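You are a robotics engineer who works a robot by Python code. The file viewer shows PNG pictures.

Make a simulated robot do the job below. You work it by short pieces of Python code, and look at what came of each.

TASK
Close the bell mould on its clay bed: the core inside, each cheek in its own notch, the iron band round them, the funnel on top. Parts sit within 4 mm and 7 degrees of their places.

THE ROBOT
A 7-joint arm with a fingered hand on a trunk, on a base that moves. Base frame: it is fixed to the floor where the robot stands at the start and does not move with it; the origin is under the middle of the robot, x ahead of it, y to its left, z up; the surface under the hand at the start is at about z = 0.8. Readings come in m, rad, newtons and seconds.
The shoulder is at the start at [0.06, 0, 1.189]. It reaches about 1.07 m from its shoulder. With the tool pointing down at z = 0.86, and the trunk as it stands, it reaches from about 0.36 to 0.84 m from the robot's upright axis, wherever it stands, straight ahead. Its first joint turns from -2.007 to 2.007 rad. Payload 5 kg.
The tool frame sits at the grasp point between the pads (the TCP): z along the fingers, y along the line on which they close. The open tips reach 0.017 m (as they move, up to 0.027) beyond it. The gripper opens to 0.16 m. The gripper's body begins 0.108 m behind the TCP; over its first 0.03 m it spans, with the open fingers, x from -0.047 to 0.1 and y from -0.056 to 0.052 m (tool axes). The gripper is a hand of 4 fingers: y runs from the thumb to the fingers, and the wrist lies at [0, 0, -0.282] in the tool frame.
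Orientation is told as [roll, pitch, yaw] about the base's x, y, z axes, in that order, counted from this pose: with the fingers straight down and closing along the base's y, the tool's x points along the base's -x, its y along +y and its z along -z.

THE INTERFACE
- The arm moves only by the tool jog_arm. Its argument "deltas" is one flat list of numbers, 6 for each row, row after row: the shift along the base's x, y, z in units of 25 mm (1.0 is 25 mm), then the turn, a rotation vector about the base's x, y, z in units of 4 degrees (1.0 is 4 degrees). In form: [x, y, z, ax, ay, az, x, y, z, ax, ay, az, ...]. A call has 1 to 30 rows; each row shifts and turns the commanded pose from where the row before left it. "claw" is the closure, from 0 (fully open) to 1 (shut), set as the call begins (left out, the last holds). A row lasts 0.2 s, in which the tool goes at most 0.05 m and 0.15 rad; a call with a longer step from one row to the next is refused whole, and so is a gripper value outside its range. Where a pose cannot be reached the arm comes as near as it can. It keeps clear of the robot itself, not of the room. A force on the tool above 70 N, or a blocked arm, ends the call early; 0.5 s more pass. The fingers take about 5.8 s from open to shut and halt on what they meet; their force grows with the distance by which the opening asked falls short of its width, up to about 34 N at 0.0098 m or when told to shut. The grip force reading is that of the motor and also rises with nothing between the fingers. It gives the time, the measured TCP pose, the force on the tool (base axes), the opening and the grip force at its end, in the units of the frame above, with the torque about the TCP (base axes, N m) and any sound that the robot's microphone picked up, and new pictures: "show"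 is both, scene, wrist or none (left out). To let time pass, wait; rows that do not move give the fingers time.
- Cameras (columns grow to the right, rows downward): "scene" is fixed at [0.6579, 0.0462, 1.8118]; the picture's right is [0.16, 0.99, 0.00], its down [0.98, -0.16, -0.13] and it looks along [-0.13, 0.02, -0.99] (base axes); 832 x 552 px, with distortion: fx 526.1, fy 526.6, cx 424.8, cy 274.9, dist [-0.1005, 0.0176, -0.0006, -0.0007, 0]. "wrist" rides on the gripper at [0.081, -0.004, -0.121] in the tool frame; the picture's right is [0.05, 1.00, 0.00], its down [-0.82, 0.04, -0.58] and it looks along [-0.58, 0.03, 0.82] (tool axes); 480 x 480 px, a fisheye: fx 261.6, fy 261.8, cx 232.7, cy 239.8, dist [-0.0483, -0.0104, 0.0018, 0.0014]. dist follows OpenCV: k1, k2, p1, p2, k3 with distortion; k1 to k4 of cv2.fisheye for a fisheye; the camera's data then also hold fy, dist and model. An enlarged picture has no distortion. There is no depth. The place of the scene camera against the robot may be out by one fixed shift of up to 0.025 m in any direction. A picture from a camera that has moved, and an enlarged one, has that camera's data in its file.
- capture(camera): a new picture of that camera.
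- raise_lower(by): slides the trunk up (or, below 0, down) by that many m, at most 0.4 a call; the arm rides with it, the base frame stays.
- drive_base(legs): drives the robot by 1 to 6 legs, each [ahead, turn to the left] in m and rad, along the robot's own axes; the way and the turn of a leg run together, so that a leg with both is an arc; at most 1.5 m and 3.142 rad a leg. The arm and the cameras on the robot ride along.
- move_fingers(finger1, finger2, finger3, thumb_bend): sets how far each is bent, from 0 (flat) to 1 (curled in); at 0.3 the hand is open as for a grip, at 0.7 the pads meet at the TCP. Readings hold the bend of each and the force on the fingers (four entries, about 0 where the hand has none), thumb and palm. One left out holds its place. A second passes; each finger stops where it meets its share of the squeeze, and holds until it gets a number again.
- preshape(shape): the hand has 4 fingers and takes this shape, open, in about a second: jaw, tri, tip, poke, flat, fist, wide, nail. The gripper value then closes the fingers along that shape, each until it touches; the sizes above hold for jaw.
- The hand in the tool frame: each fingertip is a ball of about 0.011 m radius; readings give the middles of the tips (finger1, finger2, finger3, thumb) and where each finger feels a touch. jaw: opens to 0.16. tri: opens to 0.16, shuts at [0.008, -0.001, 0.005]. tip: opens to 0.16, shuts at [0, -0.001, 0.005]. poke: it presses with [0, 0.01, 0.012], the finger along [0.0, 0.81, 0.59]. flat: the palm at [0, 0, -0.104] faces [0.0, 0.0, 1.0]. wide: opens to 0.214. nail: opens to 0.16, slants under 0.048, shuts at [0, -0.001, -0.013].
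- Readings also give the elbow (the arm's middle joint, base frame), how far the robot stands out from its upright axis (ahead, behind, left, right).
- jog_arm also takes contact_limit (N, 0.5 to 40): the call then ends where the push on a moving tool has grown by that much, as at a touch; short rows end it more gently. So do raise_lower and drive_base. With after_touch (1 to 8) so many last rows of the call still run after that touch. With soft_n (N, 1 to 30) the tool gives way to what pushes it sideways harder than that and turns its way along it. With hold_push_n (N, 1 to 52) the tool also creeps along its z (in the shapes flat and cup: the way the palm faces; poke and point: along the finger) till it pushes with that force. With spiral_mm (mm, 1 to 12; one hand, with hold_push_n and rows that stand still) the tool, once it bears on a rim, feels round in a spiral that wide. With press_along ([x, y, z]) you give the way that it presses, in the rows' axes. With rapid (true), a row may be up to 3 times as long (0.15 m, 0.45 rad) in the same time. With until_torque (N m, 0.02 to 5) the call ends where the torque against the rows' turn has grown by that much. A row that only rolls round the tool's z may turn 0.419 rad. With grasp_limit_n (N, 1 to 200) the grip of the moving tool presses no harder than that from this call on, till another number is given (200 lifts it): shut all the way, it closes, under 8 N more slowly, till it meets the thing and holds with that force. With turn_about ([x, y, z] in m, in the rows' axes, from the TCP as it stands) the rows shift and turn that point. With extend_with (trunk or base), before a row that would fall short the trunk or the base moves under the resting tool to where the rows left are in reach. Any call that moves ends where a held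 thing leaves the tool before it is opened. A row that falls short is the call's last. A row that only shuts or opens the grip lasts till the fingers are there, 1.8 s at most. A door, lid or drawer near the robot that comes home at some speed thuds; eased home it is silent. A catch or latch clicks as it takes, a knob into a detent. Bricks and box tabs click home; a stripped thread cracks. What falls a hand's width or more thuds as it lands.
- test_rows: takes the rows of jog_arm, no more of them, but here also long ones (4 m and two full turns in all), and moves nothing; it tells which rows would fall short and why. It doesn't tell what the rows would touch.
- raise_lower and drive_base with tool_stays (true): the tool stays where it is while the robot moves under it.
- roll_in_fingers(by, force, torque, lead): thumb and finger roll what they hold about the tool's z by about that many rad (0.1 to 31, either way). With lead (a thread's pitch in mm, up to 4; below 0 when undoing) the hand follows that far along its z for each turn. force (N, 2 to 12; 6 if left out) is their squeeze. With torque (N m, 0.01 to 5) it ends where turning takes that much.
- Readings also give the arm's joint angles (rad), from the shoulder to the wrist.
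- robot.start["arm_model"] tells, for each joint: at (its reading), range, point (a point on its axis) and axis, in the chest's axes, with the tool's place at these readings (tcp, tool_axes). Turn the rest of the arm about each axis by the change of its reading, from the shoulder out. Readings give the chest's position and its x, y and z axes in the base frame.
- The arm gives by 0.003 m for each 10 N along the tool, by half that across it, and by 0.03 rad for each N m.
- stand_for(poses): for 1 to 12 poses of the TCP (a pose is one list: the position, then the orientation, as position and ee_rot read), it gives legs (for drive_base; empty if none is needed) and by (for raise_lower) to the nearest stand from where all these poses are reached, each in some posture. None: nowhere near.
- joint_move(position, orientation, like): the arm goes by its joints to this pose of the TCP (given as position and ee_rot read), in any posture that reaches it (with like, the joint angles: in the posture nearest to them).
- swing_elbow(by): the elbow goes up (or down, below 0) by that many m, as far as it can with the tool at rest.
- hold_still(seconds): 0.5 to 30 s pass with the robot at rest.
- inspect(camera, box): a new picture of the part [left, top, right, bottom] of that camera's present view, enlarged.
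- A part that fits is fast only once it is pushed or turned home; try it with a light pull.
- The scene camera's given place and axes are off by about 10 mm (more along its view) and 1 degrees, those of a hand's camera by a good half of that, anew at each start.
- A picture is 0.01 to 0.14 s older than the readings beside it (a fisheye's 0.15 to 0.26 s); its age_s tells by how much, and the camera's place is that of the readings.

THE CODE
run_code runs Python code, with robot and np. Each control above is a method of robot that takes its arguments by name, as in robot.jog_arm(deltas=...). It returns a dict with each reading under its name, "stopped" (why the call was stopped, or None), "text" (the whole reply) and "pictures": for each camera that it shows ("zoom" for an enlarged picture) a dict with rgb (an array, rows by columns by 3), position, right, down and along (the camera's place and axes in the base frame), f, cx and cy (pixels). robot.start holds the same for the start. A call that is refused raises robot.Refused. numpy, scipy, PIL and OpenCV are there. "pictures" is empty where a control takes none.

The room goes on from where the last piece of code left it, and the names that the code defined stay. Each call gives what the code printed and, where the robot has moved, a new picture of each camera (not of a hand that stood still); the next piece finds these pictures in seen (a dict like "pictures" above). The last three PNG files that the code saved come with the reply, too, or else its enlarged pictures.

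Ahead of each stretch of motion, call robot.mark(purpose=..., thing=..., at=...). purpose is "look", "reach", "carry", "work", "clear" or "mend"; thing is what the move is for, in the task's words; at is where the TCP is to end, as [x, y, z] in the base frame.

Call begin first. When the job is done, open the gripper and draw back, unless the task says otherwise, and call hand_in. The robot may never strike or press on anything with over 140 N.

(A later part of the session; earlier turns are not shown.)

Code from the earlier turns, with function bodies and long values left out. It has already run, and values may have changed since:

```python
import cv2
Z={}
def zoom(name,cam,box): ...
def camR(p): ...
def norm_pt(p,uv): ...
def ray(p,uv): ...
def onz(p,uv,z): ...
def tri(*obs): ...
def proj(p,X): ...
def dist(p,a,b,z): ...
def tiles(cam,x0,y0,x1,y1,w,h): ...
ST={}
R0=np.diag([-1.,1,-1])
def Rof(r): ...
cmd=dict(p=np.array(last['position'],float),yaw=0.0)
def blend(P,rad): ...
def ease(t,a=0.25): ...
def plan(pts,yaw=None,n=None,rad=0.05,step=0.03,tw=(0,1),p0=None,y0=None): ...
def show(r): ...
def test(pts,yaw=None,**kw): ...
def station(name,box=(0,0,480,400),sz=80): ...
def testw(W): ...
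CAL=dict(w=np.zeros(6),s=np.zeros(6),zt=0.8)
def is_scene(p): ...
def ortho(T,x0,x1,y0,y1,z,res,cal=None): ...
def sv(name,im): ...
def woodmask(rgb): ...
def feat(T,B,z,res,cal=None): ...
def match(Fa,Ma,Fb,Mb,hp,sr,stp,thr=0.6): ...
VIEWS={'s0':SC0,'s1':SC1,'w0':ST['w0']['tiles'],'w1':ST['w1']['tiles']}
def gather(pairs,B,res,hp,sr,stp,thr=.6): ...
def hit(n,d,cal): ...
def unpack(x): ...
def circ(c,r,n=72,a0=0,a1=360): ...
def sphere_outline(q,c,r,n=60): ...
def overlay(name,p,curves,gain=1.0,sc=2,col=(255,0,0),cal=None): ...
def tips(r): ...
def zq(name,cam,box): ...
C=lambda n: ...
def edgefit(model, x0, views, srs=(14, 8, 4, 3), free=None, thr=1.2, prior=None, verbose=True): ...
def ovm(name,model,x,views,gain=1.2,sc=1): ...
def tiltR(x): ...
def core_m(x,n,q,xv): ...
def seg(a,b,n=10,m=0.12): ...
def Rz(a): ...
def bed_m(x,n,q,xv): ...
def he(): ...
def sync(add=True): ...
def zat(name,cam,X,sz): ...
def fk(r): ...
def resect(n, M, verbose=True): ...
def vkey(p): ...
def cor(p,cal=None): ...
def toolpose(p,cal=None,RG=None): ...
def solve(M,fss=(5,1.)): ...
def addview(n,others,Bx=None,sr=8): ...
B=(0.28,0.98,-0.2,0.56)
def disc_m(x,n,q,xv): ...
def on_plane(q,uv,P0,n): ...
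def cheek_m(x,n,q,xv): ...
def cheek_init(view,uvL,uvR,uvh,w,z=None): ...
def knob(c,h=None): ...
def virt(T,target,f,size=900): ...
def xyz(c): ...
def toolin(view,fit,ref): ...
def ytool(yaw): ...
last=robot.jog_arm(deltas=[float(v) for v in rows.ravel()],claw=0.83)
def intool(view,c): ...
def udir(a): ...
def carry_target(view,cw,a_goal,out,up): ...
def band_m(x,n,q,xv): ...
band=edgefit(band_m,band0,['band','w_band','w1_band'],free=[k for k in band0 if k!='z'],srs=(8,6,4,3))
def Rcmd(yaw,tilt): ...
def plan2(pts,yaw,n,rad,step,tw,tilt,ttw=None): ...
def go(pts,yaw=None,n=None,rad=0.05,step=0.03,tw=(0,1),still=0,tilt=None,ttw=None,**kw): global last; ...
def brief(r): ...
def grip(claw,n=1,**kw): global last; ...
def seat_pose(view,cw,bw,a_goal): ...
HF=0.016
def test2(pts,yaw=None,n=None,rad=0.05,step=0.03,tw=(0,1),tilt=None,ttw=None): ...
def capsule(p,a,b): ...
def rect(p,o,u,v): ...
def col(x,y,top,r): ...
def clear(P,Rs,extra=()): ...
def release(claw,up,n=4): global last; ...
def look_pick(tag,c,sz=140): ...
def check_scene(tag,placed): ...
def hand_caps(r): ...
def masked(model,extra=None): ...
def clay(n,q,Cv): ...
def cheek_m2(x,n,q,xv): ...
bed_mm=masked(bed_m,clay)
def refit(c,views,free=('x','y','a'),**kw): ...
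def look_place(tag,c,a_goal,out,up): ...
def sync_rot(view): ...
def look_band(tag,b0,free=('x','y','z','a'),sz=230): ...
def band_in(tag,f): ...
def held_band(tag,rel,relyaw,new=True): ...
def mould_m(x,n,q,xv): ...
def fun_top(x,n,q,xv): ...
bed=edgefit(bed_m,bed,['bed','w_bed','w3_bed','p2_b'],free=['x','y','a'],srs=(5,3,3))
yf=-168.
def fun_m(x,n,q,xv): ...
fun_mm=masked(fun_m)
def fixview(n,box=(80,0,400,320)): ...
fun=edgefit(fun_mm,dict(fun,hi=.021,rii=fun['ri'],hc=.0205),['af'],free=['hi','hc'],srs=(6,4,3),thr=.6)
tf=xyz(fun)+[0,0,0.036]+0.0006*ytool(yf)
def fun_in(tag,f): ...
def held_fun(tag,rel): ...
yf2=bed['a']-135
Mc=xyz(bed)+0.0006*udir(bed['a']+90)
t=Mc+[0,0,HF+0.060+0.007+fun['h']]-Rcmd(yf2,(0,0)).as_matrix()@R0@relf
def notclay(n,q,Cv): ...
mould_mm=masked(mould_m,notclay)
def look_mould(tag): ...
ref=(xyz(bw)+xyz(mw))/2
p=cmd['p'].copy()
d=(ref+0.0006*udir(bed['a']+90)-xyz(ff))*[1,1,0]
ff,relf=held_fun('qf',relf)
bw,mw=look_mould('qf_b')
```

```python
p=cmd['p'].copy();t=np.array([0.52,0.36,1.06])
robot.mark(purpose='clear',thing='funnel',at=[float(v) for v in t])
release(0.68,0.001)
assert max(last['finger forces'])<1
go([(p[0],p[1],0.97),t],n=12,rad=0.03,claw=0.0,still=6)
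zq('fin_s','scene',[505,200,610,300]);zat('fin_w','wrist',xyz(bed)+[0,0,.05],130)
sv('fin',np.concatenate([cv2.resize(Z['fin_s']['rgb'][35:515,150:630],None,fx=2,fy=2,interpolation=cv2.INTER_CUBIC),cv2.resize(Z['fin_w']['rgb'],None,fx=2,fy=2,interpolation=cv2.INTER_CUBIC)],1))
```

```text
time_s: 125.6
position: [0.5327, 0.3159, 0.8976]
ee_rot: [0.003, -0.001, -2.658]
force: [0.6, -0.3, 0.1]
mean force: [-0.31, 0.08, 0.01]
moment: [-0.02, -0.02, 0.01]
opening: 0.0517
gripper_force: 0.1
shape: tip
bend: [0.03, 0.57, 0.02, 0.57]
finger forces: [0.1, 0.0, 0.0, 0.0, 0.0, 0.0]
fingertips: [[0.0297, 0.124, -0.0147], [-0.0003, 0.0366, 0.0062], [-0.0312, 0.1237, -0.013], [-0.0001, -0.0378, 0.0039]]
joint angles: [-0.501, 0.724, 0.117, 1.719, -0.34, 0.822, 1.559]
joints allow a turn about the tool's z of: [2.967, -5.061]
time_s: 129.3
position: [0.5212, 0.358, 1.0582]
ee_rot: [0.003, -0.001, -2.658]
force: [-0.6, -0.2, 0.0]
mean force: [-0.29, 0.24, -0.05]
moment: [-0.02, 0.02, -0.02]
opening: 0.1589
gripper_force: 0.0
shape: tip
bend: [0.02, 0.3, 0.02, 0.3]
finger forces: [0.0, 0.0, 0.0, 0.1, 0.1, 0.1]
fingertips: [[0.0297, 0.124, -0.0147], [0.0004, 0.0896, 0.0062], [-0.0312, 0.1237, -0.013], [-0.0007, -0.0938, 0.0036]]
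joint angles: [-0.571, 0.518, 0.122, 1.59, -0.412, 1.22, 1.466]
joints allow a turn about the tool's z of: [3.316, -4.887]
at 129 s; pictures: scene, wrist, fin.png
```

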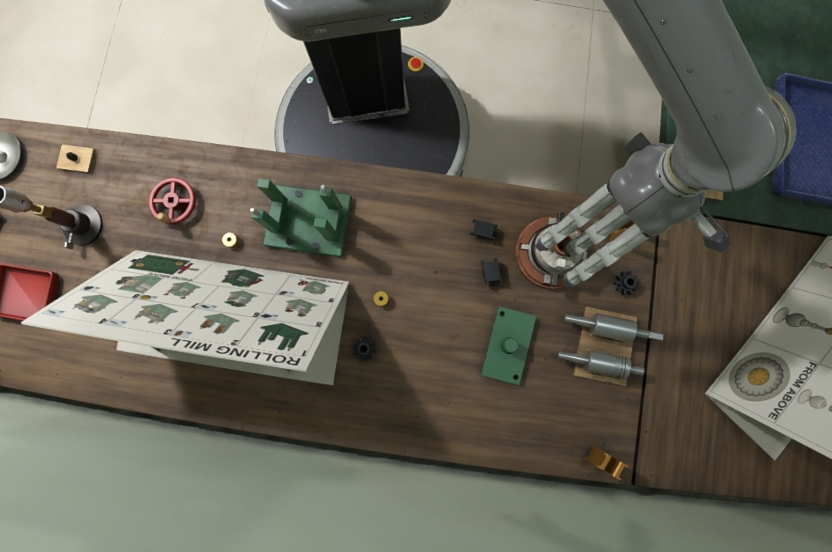

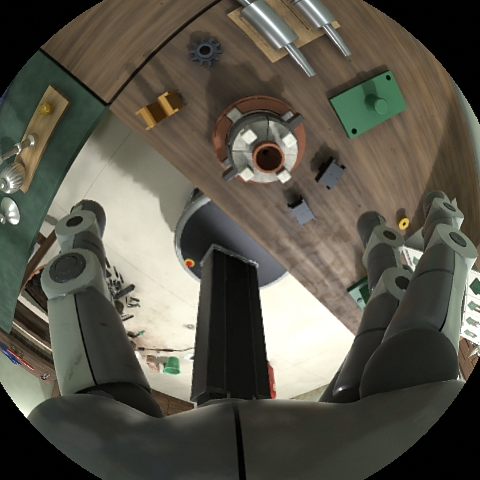

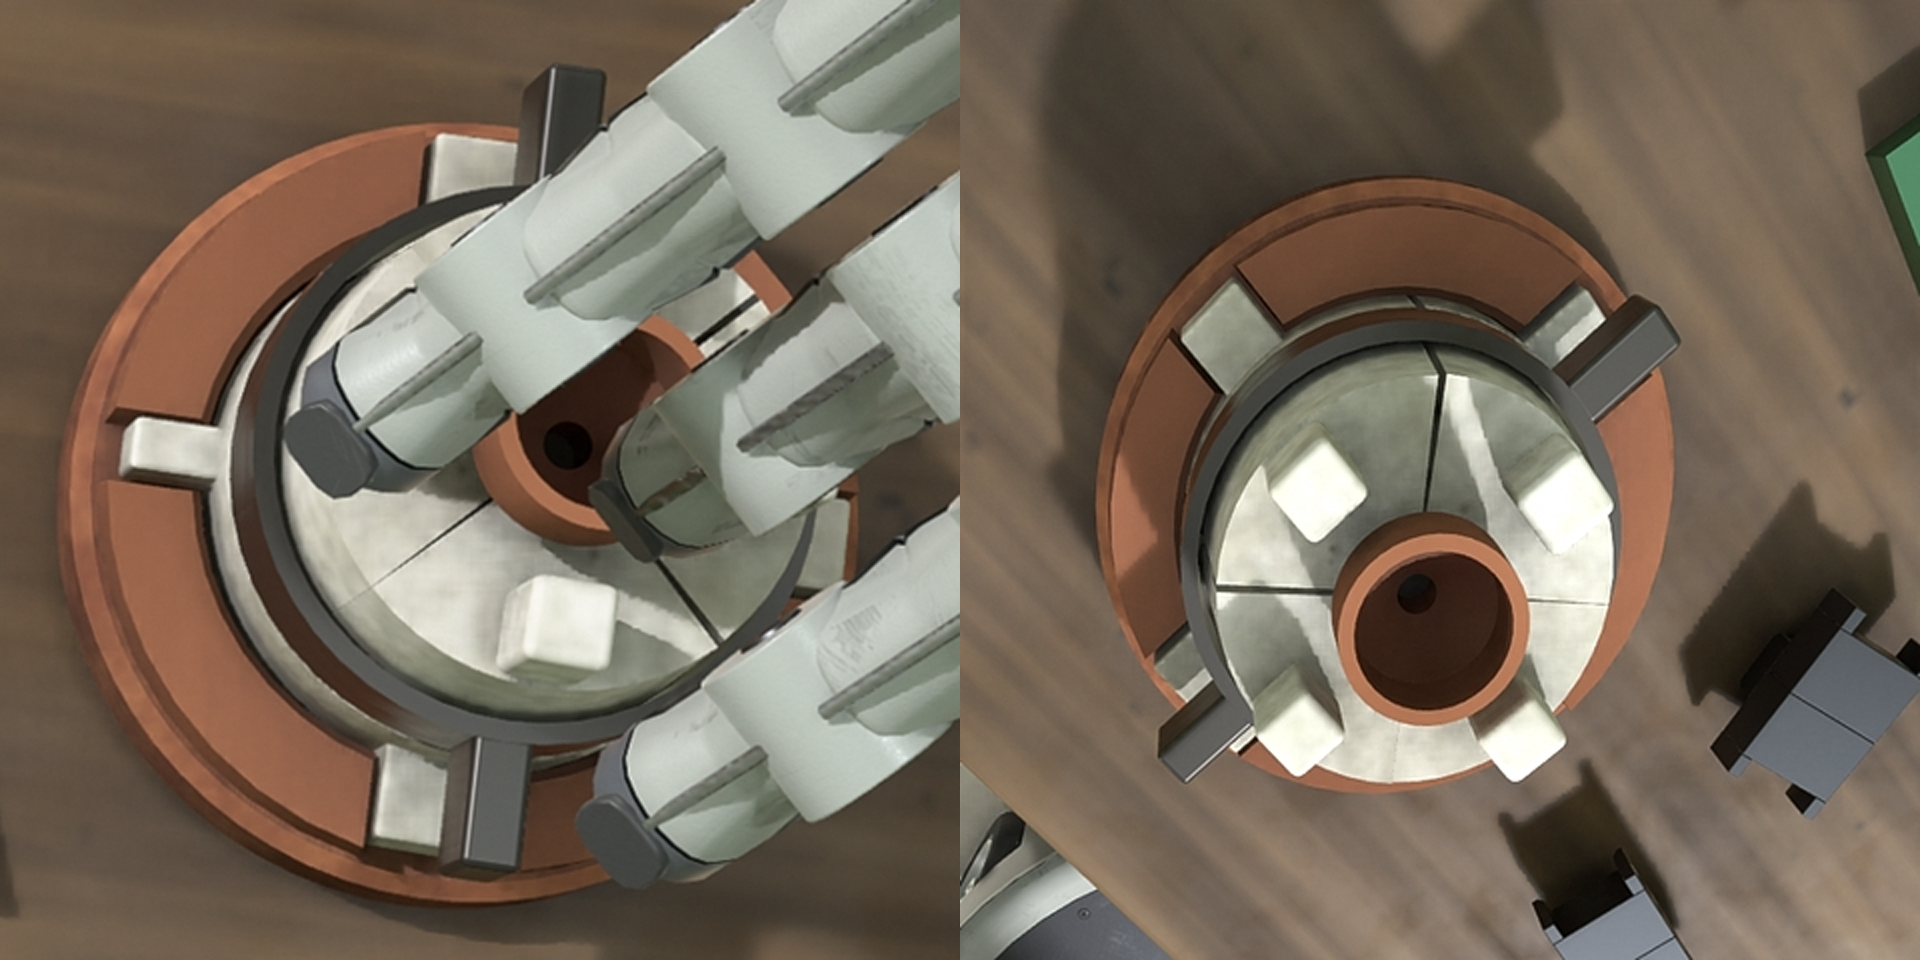

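```python
fixview('w14',box=(80,0,480,240))
bw=edgefit(bed_mm,dict(bed,pin=0),['fin_w'],free=['x','y','z'],srs=(5,3,2),thr=0.7)
def fun_f(x,n,q,xv):
    o=xyz(x);R=tiltR(x)
    return fun_m(x,n,q,xv)+[o+circ([0,0,x['hb']],x['rb'],30)@R.T]
f0=edgefit(fun_f,dict(fun,hb=0.011,rb=.004),['funnel','af','w11_fun'],free=['hb','rb'],srs=(8,5,3),thr=.6)
ff=edgefit(fun_f,dict(f0,x=bed['x']+.0003,y=bed['y']+.0003,z=CAL['zt']+.066,ax=0,ay=0),['fin_w'],free=['x','y','z','ax','ay'],srs=(4,3,2),thr=.6)
print('funnel bottom - bed mm',(xyz(ff)-xyz(bw))*1000)
def vis(n,q,Cv):
    H=cv2.convexHull(np.concatenate([proj(q,circ(Mc+[0,0,h],r)) for h,r in((.076,.0415),(.058,.041))]+[proj(q,circ(Mc+.032*udir(bed['a']+90*k)+[0,0,.094],.0105)) for k in range(4)]).astype(np.float32))
    return np.array([cv2.pointPolygonTest(H,(float(a),float(b)),False)<0 for a,b in proj(q,Cv)])
_c={}
def band_v(x,n,q,xv):
    key=(n,tuple(xv.values()))
    if key not in _c: _c[key]=[vis(n,q,c) for c in band_m(xv,n,q,xv)]
    out=[]
    for c,k in zip(band_m(x,n,q,xv),_c[key]):
        idx=np.flatnonzero(k);out+=[c[r] for r in np.split(idx,np.flatnonzero(np.diff(idx)>1)+1) if len(r)>1]
    return out
bf=edgefit(band_v,dict(band,x=Mc[0],y=Mc[1],z=CAL['zt']+.038,a=bed['a'],ax=0,ay=0),['s12','fin_w'],free=['x','y','z','a','ax','ay'],srs=(4,3,2))
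print('band bottom - bed mm',(xyz(bf)-xyz(bed))*1000)
sv('ov',overlay(None,Z['fin_w'],fun_f(ff,0,C('fin_w'),ff)+band_v(bf,'fin_w',C('fin_w'),bf),1.1,2,col=(0,255,255)))
now=robot.capture(camera='scene')['pictures']['scene']['rgb']
g0,g1=[cv2.cvtColor(i,cv2.COLOR_RGB2GRAY) for i in (Z['s0']['rgb'],now)]
sv('diff',cv2.resize(np.stack([g0,g1,g1],-1),None,fx=1.8,fy=1.8,interpolation=cv2.INTER_CUBIC))
```

```text
cam in tool [ 0.0824 -0.0052 -0.1208] [-0.5745  0.0313  0.8179] [ 0.0524  0.9986 -0.0014]
w14 1383 shift mm [-1.0983 -1.1805  0.5433] rot deg [ 0.0313  0.0717 -0.0637] sd [0.1318 0.0884 0.0483 0.1849 0.3165 0.0832]
w14 1349 shift mm [-0.0323 -0.0418 -0.0049] rot deg [ 0.0005 -0.0029 -0.0004] sd [0.127  0.0867 0.046  0.1778 0.3061 0.0771]
{'x': 0.5322, 'y': 0.3164, 'z': 0.7986} [('fin_w', 86, 0.16)]
{'hb': 0.0111, 'rb': 0.0039} [('funnel', 190, 0.5), ('af', 189, 0.48), ('w11_fun', 189, 0.36)]
{'x': 0.5328, 'y': 0.3171, 'z': 0.8645, 'ax': 0.2301, 'ay': -0.1068} [('fin_w', 190, 0.09)]
funnel bottom - bed mm [ 0.5684  0.6212 65.9652]
{'x': 0.5321, 'y': 0.3174, 'z': 0.8363, 'a': -17.3442, 'ax': -0.5352, 'ay': -0.4347} [('s12', 153, 0.2), ('fin_w', 133, 0.27)]
band bottom - bed mm [-0.1919  0.9023 37.3653]
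at 129 s; pictures: ov.png, diff.png
```

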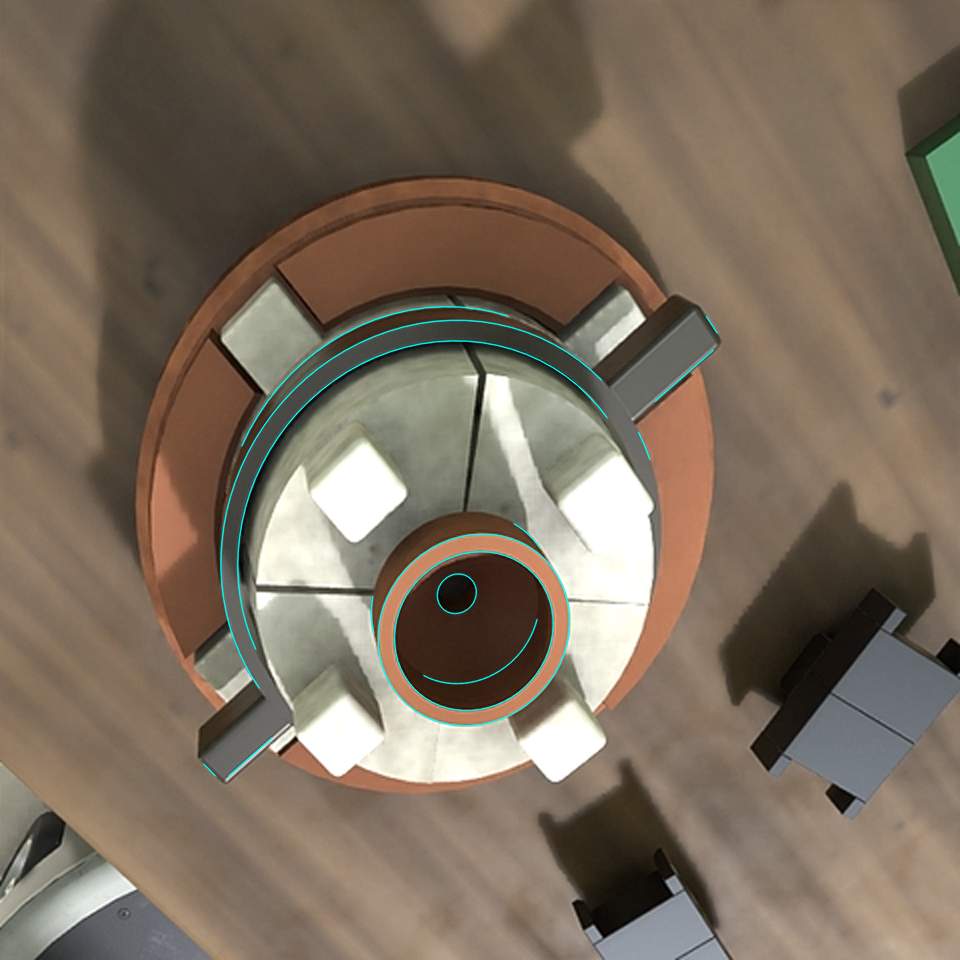

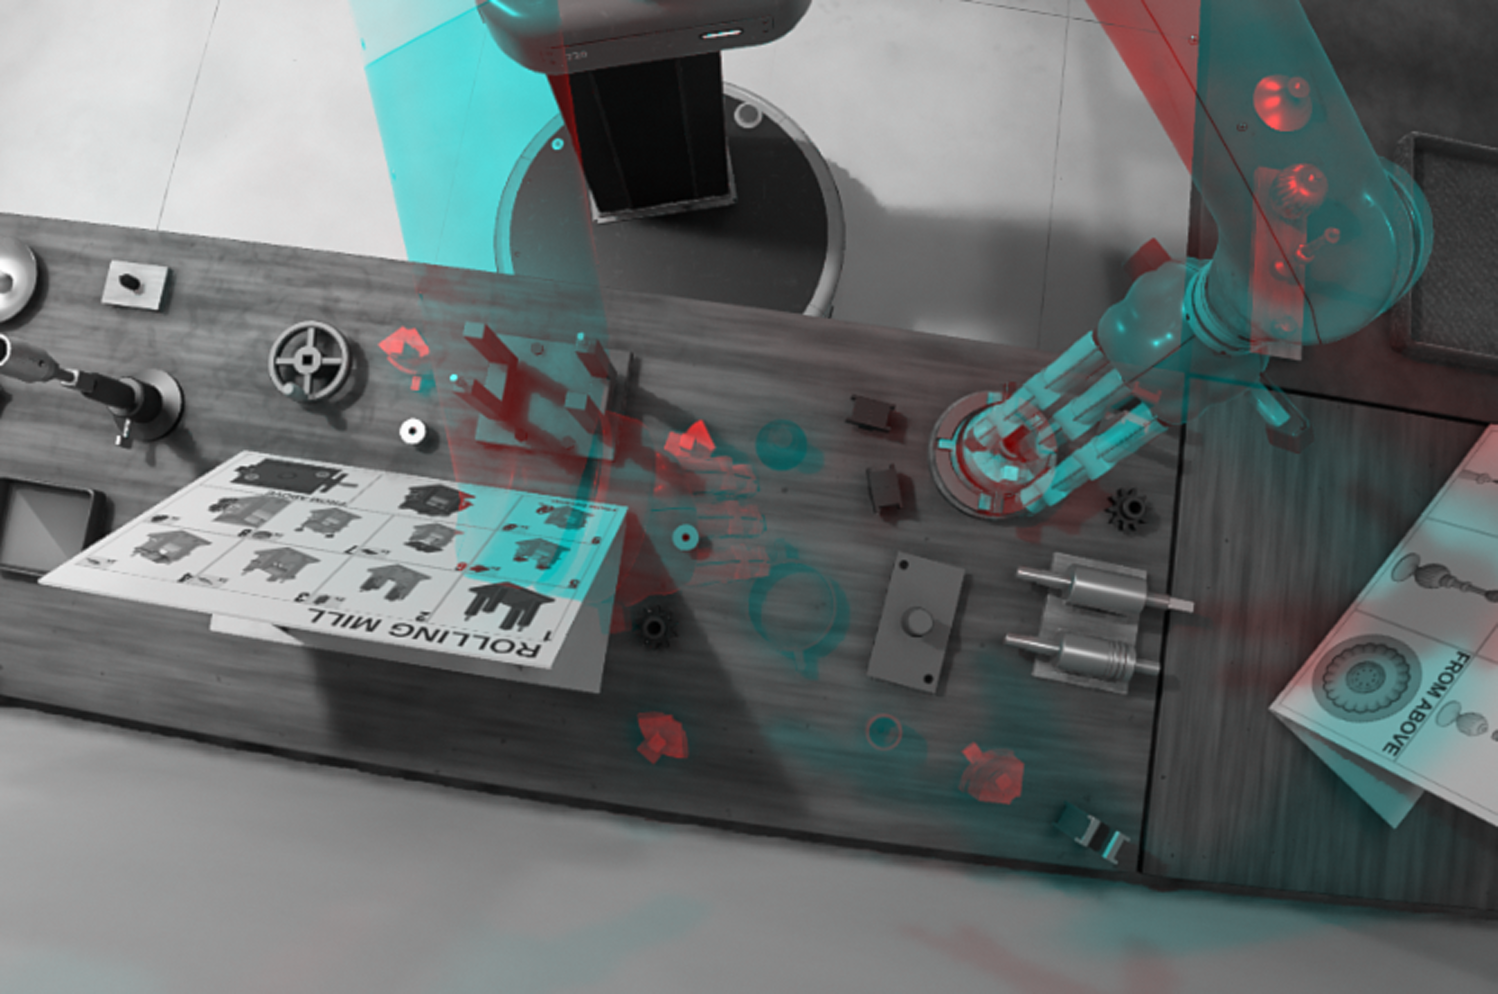

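Request:
hand_in()

```text
Handed in.
```

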